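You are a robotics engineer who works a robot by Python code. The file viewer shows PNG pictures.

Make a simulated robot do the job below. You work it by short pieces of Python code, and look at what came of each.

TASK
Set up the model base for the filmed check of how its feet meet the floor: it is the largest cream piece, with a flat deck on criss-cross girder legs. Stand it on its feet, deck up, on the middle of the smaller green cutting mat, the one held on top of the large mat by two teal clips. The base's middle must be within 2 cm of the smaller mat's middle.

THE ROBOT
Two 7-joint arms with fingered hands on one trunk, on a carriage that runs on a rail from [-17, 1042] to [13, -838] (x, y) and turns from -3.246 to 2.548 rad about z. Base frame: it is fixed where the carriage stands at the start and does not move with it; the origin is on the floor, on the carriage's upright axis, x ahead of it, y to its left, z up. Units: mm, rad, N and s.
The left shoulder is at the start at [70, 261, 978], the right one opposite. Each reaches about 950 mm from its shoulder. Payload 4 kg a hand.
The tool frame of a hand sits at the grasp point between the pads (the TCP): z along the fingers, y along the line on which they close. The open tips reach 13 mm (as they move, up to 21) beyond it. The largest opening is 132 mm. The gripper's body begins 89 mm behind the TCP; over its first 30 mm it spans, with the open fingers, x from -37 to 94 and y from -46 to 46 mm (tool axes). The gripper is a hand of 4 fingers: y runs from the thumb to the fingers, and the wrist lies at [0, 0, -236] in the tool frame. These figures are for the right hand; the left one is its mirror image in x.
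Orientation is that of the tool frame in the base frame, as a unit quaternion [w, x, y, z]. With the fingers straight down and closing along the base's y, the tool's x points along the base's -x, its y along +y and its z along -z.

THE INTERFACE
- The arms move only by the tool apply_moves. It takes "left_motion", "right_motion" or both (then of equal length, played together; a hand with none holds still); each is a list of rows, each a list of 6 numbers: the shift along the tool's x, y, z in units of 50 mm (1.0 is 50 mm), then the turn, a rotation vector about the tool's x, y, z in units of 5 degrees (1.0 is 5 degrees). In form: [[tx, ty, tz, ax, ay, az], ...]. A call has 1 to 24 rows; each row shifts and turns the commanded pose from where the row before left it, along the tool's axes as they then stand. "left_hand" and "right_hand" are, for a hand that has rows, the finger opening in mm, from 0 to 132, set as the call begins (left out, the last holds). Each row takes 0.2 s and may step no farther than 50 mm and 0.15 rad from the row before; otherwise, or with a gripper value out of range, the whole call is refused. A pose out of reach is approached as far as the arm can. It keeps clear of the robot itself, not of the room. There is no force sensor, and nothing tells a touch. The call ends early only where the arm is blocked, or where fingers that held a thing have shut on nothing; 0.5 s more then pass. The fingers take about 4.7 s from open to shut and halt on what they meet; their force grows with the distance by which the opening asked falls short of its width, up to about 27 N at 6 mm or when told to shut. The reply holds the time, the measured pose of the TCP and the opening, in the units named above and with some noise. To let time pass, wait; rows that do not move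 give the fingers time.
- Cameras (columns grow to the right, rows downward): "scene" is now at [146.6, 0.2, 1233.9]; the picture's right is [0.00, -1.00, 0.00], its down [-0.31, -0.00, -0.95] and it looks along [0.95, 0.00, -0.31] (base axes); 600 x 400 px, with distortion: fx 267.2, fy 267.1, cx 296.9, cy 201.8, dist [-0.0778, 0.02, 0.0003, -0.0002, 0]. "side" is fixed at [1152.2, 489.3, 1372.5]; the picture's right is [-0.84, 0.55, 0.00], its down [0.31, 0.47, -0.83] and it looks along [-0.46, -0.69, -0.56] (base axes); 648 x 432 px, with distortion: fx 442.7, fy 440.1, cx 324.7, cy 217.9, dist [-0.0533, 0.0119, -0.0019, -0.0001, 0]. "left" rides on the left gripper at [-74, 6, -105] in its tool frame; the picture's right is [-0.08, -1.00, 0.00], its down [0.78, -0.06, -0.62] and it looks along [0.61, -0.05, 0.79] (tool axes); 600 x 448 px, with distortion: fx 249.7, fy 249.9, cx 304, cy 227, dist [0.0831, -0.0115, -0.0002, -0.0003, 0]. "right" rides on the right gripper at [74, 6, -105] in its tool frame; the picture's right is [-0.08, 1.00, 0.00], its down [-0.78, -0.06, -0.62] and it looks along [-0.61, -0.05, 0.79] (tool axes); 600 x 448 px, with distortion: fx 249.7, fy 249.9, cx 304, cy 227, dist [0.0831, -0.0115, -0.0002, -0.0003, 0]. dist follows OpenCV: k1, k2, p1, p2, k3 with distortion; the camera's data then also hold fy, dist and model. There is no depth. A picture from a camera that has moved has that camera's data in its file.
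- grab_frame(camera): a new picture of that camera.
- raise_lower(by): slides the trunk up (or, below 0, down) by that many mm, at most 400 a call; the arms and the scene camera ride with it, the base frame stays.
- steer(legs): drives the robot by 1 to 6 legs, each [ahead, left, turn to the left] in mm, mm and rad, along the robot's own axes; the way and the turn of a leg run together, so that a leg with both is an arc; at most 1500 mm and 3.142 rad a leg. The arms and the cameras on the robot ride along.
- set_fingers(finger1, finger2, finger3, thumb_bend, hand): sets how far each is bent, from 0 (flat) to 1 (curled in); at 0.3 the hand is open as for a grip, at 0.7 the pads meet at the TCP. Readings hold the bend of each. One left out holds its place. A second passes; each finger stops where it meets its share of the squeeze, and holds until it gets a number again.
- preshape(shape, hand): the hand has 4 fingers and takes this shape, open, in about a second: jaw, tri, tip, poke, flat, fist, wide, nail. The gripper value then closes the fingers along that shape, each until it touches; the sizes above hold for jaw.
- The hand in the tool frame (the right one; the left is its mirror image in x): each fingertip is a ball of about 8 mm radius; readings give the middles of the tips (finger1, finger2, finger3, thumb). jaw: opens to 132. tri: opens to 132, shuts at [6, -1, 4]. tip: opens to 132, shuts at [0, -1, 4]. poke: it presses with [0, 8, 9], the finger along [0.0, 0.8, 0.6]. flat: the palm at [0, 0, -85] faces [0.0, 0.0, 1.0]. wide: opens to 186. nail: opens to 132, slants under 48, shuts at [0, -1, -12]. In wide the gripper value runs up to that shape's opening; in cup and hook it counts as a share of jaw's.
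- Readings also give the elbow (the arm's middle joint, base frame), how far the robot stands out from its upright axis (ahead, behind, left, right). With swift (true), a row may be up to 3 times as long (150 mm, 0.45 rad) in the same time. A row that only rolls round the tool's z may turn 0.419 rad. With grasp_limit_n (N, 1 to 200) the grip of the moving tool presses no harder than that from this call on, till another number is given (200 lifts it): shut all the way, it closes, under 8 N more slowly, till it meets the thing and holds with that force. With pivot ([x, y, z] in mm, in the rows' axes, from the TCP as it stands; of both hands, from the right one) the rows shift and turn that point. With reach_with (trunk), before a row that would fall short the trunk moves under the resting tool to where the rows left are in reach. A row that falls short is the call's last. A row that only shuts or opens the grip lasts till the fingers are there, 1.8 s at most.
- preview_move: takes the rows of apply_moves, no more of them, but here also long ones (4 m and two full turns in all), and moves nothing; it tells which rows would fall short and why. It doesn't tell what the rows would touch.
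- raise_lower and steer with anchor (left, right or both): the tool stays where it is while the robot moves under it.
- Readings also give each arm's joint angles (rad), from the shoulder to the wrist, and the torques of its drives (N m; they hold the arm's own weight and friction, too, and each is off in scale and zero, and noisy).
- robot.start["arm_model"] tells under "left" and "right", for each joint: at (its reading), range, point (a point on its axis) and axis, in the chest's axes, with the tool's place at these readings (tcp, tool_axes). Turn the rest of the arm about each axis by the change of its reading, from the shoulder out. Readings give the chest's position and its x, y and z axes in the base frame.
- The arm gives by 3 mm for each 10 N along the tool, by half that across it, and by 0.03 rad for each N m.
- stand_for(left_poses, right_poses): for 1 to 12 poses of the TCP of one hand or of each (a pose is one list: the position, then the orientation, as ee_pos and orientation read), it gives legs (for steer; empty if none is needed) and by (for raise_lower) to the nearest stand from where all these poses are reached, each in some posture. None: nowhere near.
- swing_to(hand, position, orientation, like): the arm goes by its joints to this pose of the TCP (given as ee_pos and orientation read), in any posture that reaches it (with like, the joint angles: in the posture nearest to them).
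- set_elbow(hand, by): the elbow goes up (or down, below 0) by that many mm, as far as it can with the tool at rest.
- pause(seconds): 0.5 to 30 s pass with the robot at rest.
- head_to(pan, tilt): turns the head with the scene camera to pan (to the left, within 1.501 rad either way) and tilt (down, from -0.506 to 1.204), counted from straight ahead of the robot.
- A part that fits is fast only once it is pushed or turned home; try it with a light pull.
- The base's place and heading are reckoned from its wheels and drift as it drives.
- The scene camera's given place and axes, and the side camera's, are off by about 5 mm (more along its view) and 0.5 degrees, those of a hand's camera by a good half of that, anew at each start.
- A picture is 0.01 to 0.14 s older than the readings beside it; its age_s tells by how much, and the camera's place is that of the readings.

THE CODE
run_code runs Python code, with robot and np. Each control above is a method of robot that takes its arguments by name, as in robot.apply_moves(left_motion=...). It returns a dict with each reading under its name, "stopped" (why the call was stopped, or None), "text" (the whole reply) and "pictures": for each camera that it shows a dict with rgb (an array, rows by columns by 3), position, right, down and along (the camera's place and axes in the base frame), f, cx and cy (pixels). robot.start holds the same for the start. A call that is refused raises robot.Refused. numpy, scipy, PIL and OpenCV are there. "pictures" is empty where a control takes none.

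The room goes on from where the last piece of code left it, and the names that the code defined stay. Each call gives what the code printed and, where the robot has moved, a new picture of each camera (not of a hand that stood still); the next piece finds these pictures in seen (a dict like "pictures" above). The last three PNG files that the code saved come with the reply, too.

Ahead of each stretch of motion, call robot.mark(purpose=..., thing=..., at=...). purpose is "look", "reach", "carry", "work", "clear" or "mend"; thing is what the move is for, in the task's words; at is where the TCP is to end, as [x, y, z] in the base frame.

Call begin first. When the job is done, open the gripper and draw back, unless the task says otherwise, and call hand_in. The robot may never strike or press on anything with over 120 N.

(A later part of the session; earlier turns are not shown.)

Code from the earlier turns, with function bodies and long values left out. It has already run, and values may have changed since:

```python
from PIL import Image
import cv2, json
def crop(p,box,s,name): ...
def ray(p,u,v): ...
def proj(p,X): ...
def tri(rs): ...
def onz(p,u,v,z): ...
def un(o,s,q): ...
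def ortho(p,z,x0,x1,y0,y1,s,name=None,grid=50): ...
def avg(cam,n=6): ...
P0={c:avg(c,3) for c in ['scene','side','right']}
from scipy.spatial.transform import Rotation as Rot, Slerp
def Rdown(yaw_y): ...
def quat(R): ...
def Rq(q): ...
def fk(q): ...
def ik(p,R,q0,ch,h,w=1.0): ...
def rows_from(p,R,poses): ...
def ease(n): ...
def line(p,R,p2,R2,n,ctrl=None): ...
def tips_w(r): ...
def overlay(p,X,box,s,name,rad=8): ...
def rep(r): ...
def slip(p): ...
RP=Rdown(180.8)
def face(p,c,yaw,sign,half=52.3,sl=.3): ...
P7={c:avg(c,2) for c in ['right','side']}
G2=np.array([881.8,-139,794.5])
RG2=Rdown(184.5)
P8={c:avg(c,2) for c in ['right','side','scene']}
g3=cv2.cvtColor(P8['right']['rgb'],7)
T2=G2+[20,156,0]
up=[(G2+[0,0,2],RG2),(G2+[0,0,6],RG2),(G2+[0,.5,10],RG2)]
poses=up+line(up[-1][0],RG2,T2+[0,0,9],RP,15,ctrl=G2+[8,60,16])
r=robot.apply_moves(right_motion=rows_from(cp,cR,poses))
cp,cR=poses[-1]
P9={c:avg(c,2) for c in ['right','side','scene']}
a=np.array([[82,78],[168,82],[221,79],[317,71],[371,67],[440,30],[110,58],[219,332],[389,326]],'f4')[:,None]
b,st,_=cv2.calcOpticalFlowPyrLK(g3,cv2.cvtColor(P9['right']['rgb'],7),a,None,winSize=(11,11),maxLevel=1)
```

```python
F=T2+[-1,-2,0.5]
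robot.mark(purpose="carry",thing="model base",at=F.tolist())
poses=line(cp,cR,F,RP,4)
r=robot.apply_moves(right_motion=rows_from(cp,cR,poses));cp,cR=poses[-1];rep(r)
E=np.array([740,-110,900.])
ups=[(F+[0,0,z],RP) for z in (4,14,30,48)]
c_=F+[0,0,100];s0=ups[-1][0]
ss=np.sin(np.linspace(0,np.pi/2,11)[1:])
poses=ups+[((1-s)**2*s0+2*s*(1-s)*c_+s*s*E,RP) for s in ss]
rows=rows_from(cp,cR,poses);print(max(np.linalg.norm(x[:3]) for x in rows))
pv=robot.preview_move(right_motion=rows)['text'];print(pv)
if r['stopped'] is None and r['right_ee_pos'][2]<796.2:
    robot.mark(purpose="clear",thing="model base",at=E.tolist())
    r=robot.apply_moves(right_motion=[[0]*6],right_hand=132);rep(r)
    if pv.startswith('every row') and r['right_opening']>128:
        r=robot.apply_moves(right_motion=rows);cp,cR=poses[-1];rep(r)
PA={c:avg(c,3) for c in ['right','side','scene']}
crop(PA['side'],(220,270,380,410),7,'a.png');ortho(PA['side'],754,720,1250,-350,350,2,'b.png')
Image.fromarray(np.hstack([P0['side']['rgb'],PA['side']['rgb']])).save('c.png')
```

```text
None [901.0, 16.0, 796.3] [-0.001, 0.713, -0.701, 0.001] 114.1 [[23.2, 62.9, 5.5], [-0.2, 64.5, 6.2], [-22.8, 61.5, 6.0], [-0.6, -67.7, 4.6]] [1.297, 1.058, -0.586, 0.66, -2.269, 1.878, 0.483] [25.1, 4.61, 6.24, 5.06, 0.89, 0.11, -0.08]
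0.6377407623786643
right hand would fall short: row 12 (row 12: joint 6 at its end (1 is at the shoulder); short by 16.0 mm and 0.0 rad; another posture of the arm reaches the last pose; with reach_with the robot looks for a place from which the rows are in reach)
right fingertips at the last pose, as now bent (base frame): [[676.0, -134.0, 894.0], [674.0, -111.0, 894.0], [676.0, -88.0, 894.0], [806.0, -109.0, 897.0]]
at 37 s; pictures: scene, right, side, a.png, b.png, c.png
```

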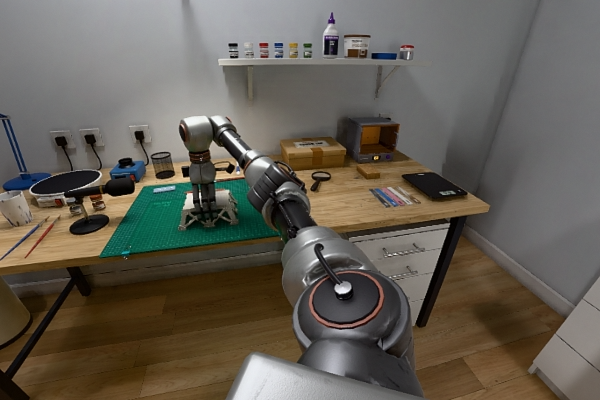

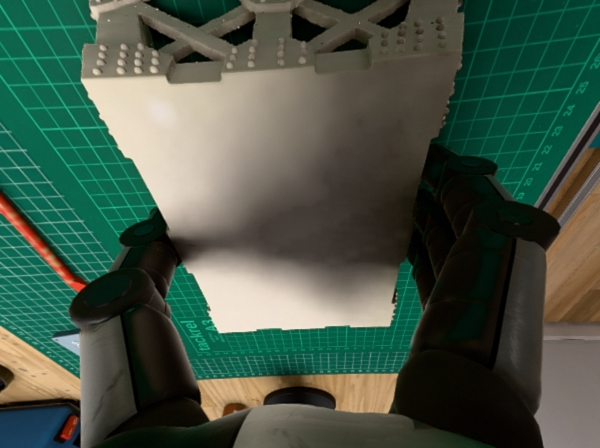

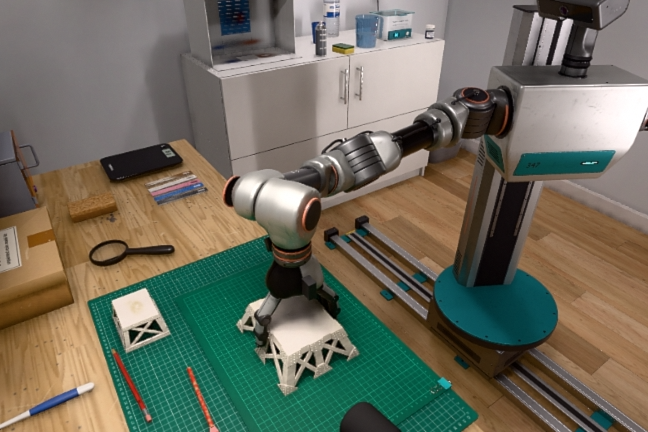

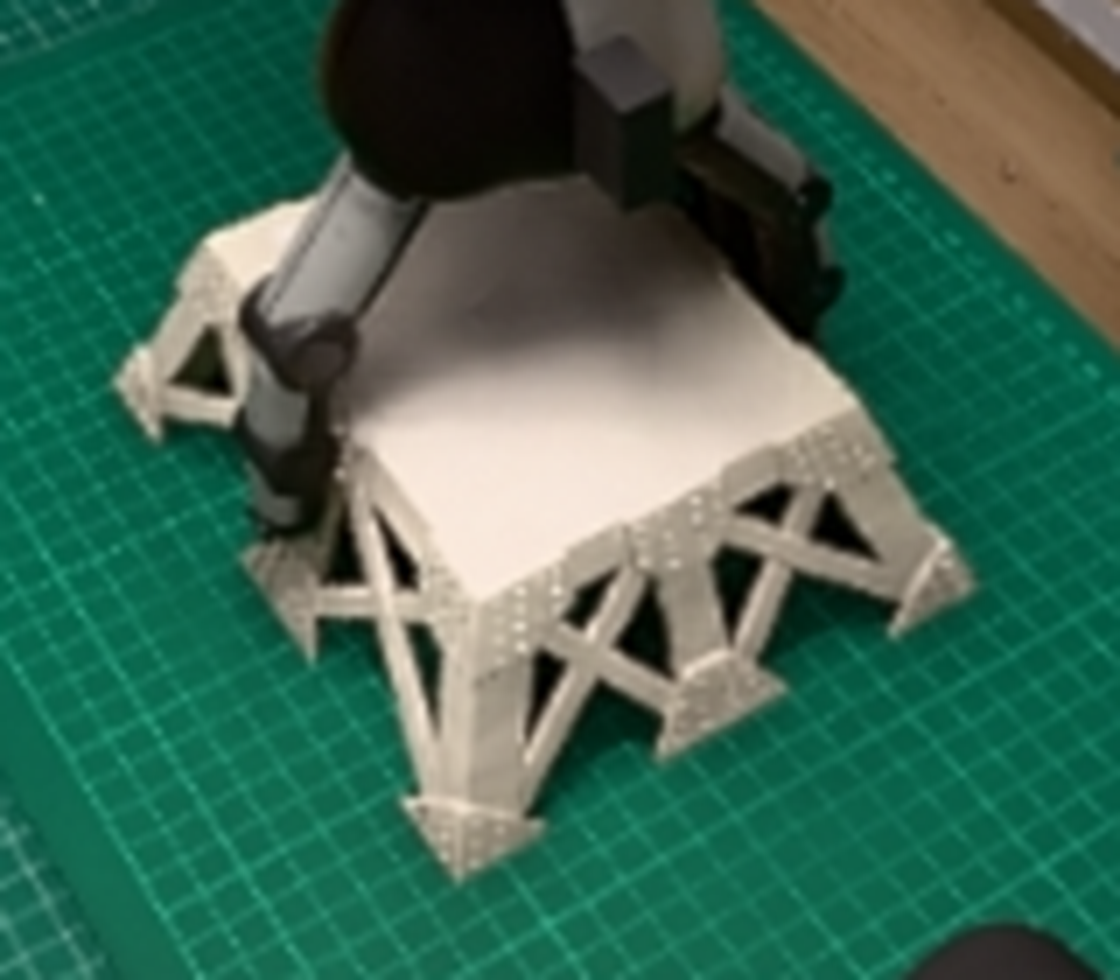

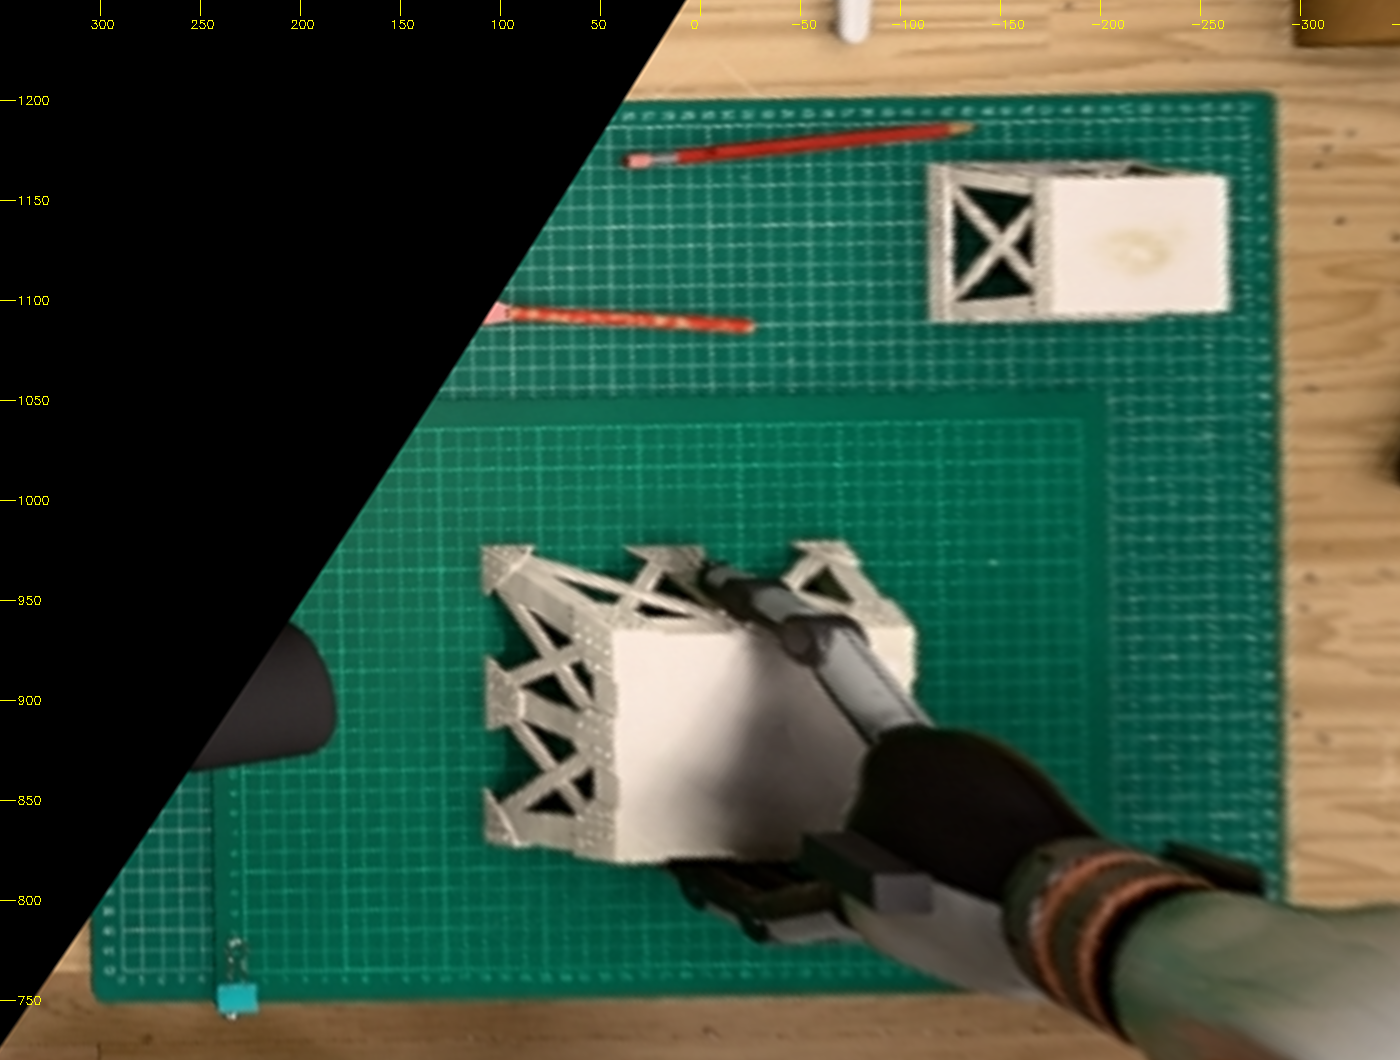

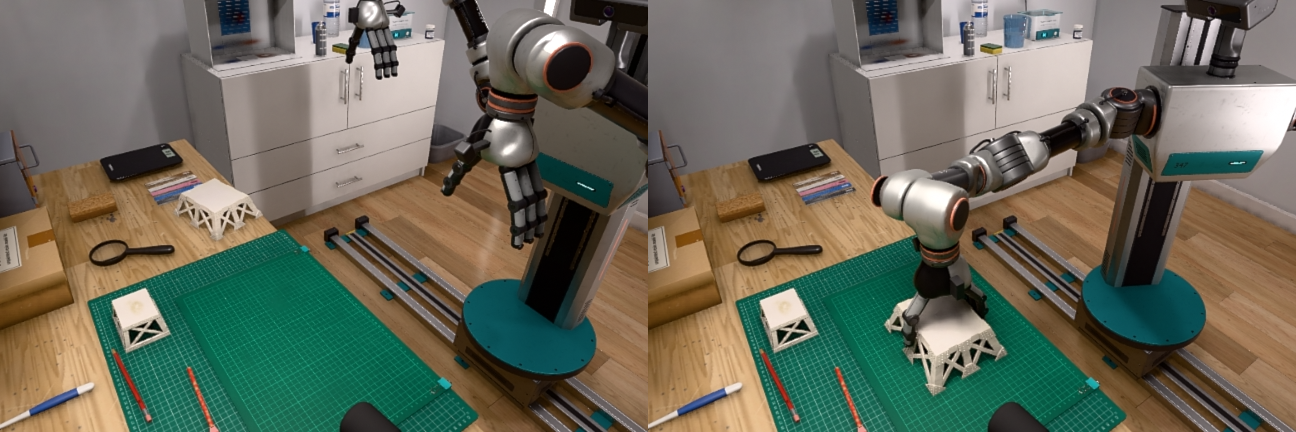

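```python
F2=F+[0,0,-1]
E=np.array([790,-110,915.])
ups=[(F2+[0,0,z],RP) for z in (4,14,30,48)]
c_=F2+[0,0,105];s0=ups[-1][0]
poses=ups+[((1-s)**2*s0+2*s*(1-s)*c_+s*s*E,Rot.from_euler('y',-25*s,degrees=True).as_matrix()@RP) for s in ss]
rel=rows_from(cp,cR,[(F2,RP)])+[[0]*6]
rows=rows_from(F2,RP,poses)
pv=robot.preview_move(right_motion=rel+rows)['text'];print(pv)
if pv.startswith('every row'):
    robot.mark(purpose="clear",thing="model base",at=E.tolist())
    r=robot.apply_moves(right_motion=rel+[[0]*6],right_hand=132);rep(r)
    if r['right_opening']>126:
        r=robot.apply_moves(right_motion=rows);cp,cR=poses[-1];rep(r)
PA={c:avg(c,3) for c in ['right','side','scene']}
crop(PA['side'],(220,270,380,410),7,'a.png');ortho(PA['side'],754,720,1250,-350,350,2,'b.png')
Image.fromarray(np.hstack([P0['side']['rgb'],PA['side']['rgb']])).save('c.png')
```

```text
every row is in reach
right fingertips at the last pose, as now bent (base frame): [[734.0, -134.0, 884.0], [733.0, -111.0, 883.0], [734.0, -88.0, 884.0], [852.0, -109.0, 941.0]]
None [900.1, 14.7, 794.3] [-0.002, 0.713, -0.701, 0.002] 131.9 [[23.7, 74.3, 5.2], [0.1, 73.4, 5.6], [-22.0, 74.6, 5.4], [0.5, -74.5, 4.2]] [1.288, 1.059, -0.585, 0.67, -2.264, 1.878, 0.489] [24.03, 4.84, 6.05, 4.91, 0.93, 0.05, -0.05]
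None [788.3, -110.5, 916.6] [-0.151, 0.694, -0.687, 0.153] 131.9 [[23.7, 74.3, 5.2], [0.1, 73.4, 5.6], [-22.0, 74.6, 5.4], [0.5, -74.5, 4.2]] [1.091, 1.754, -0.686, 1.719, -1.812, 1.749, 0.988] [8.16, 7.53, 10.16, -2.28, 0.46, -0.26, 0.0]
at 42 s; pictures: scene, right, side, a.png, b.png, c.png
```

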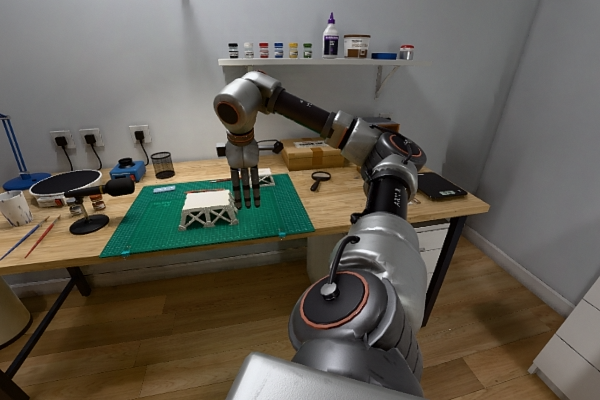

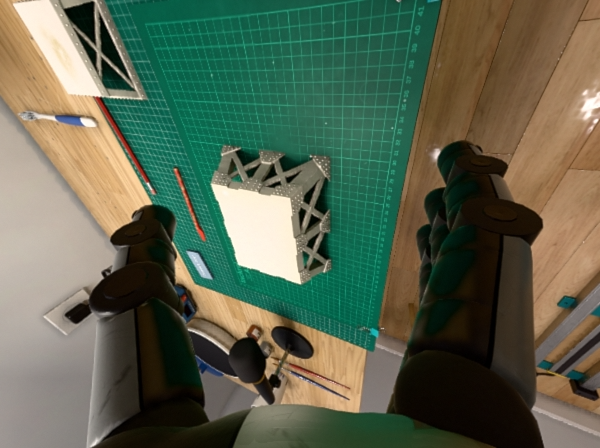

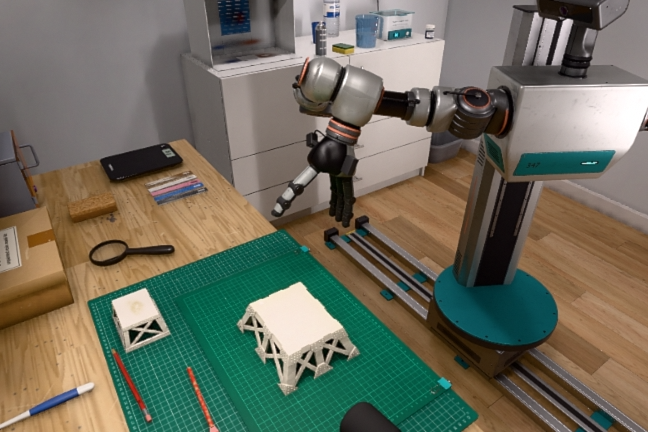

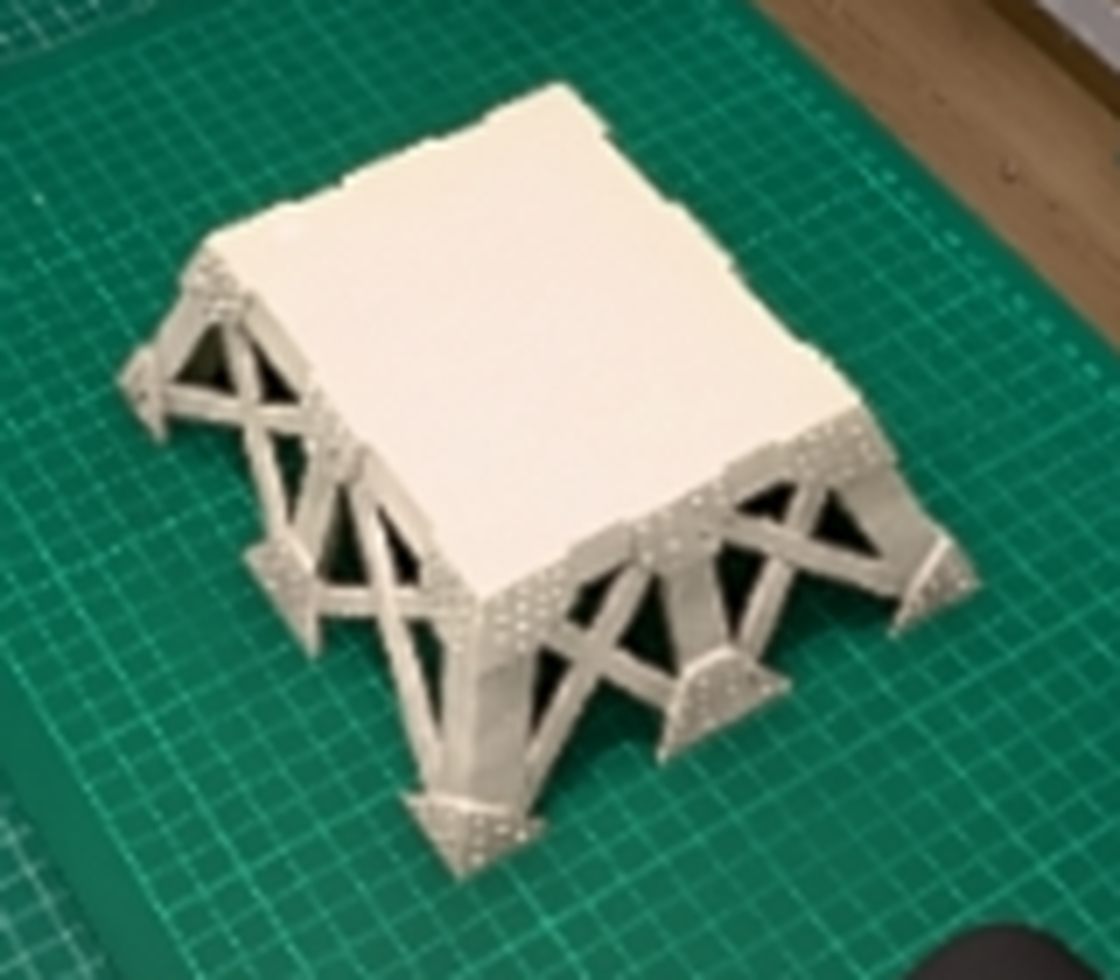

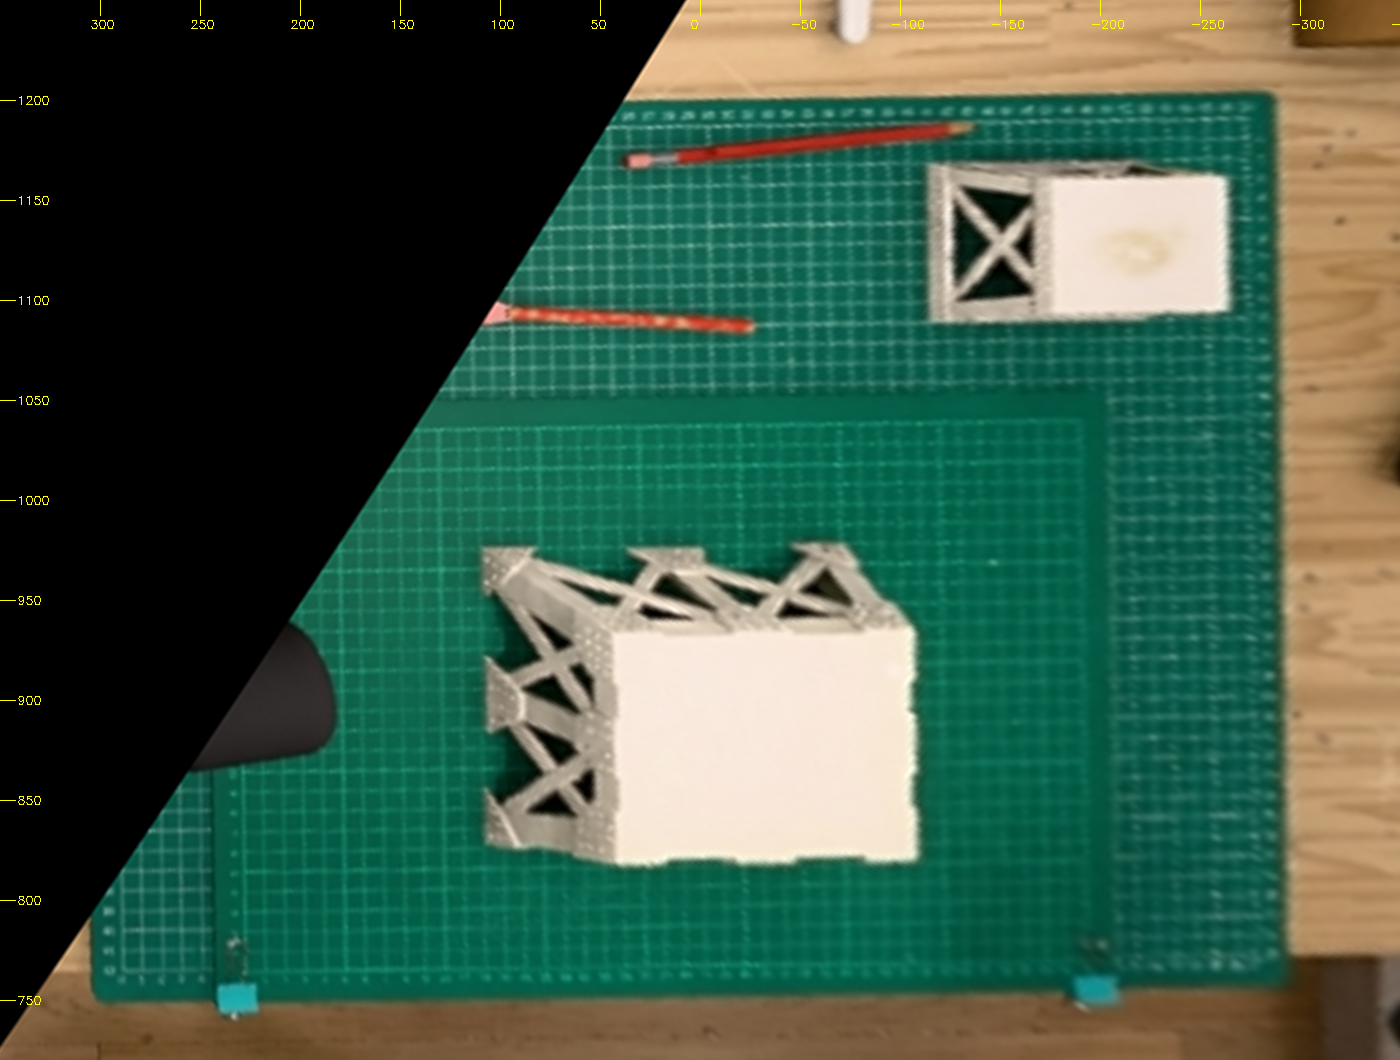

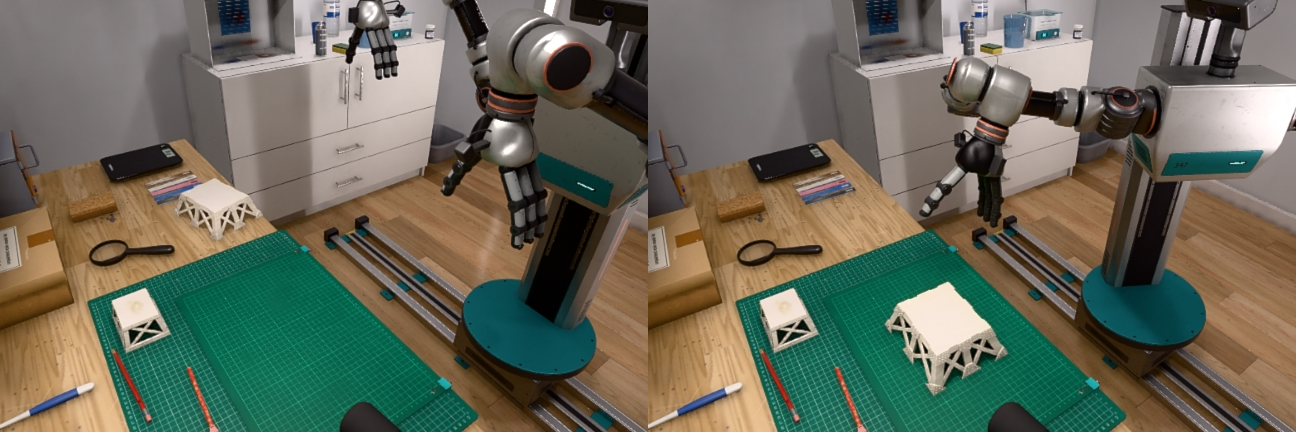

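Request:
hand_in()

```text
Handed in.
```

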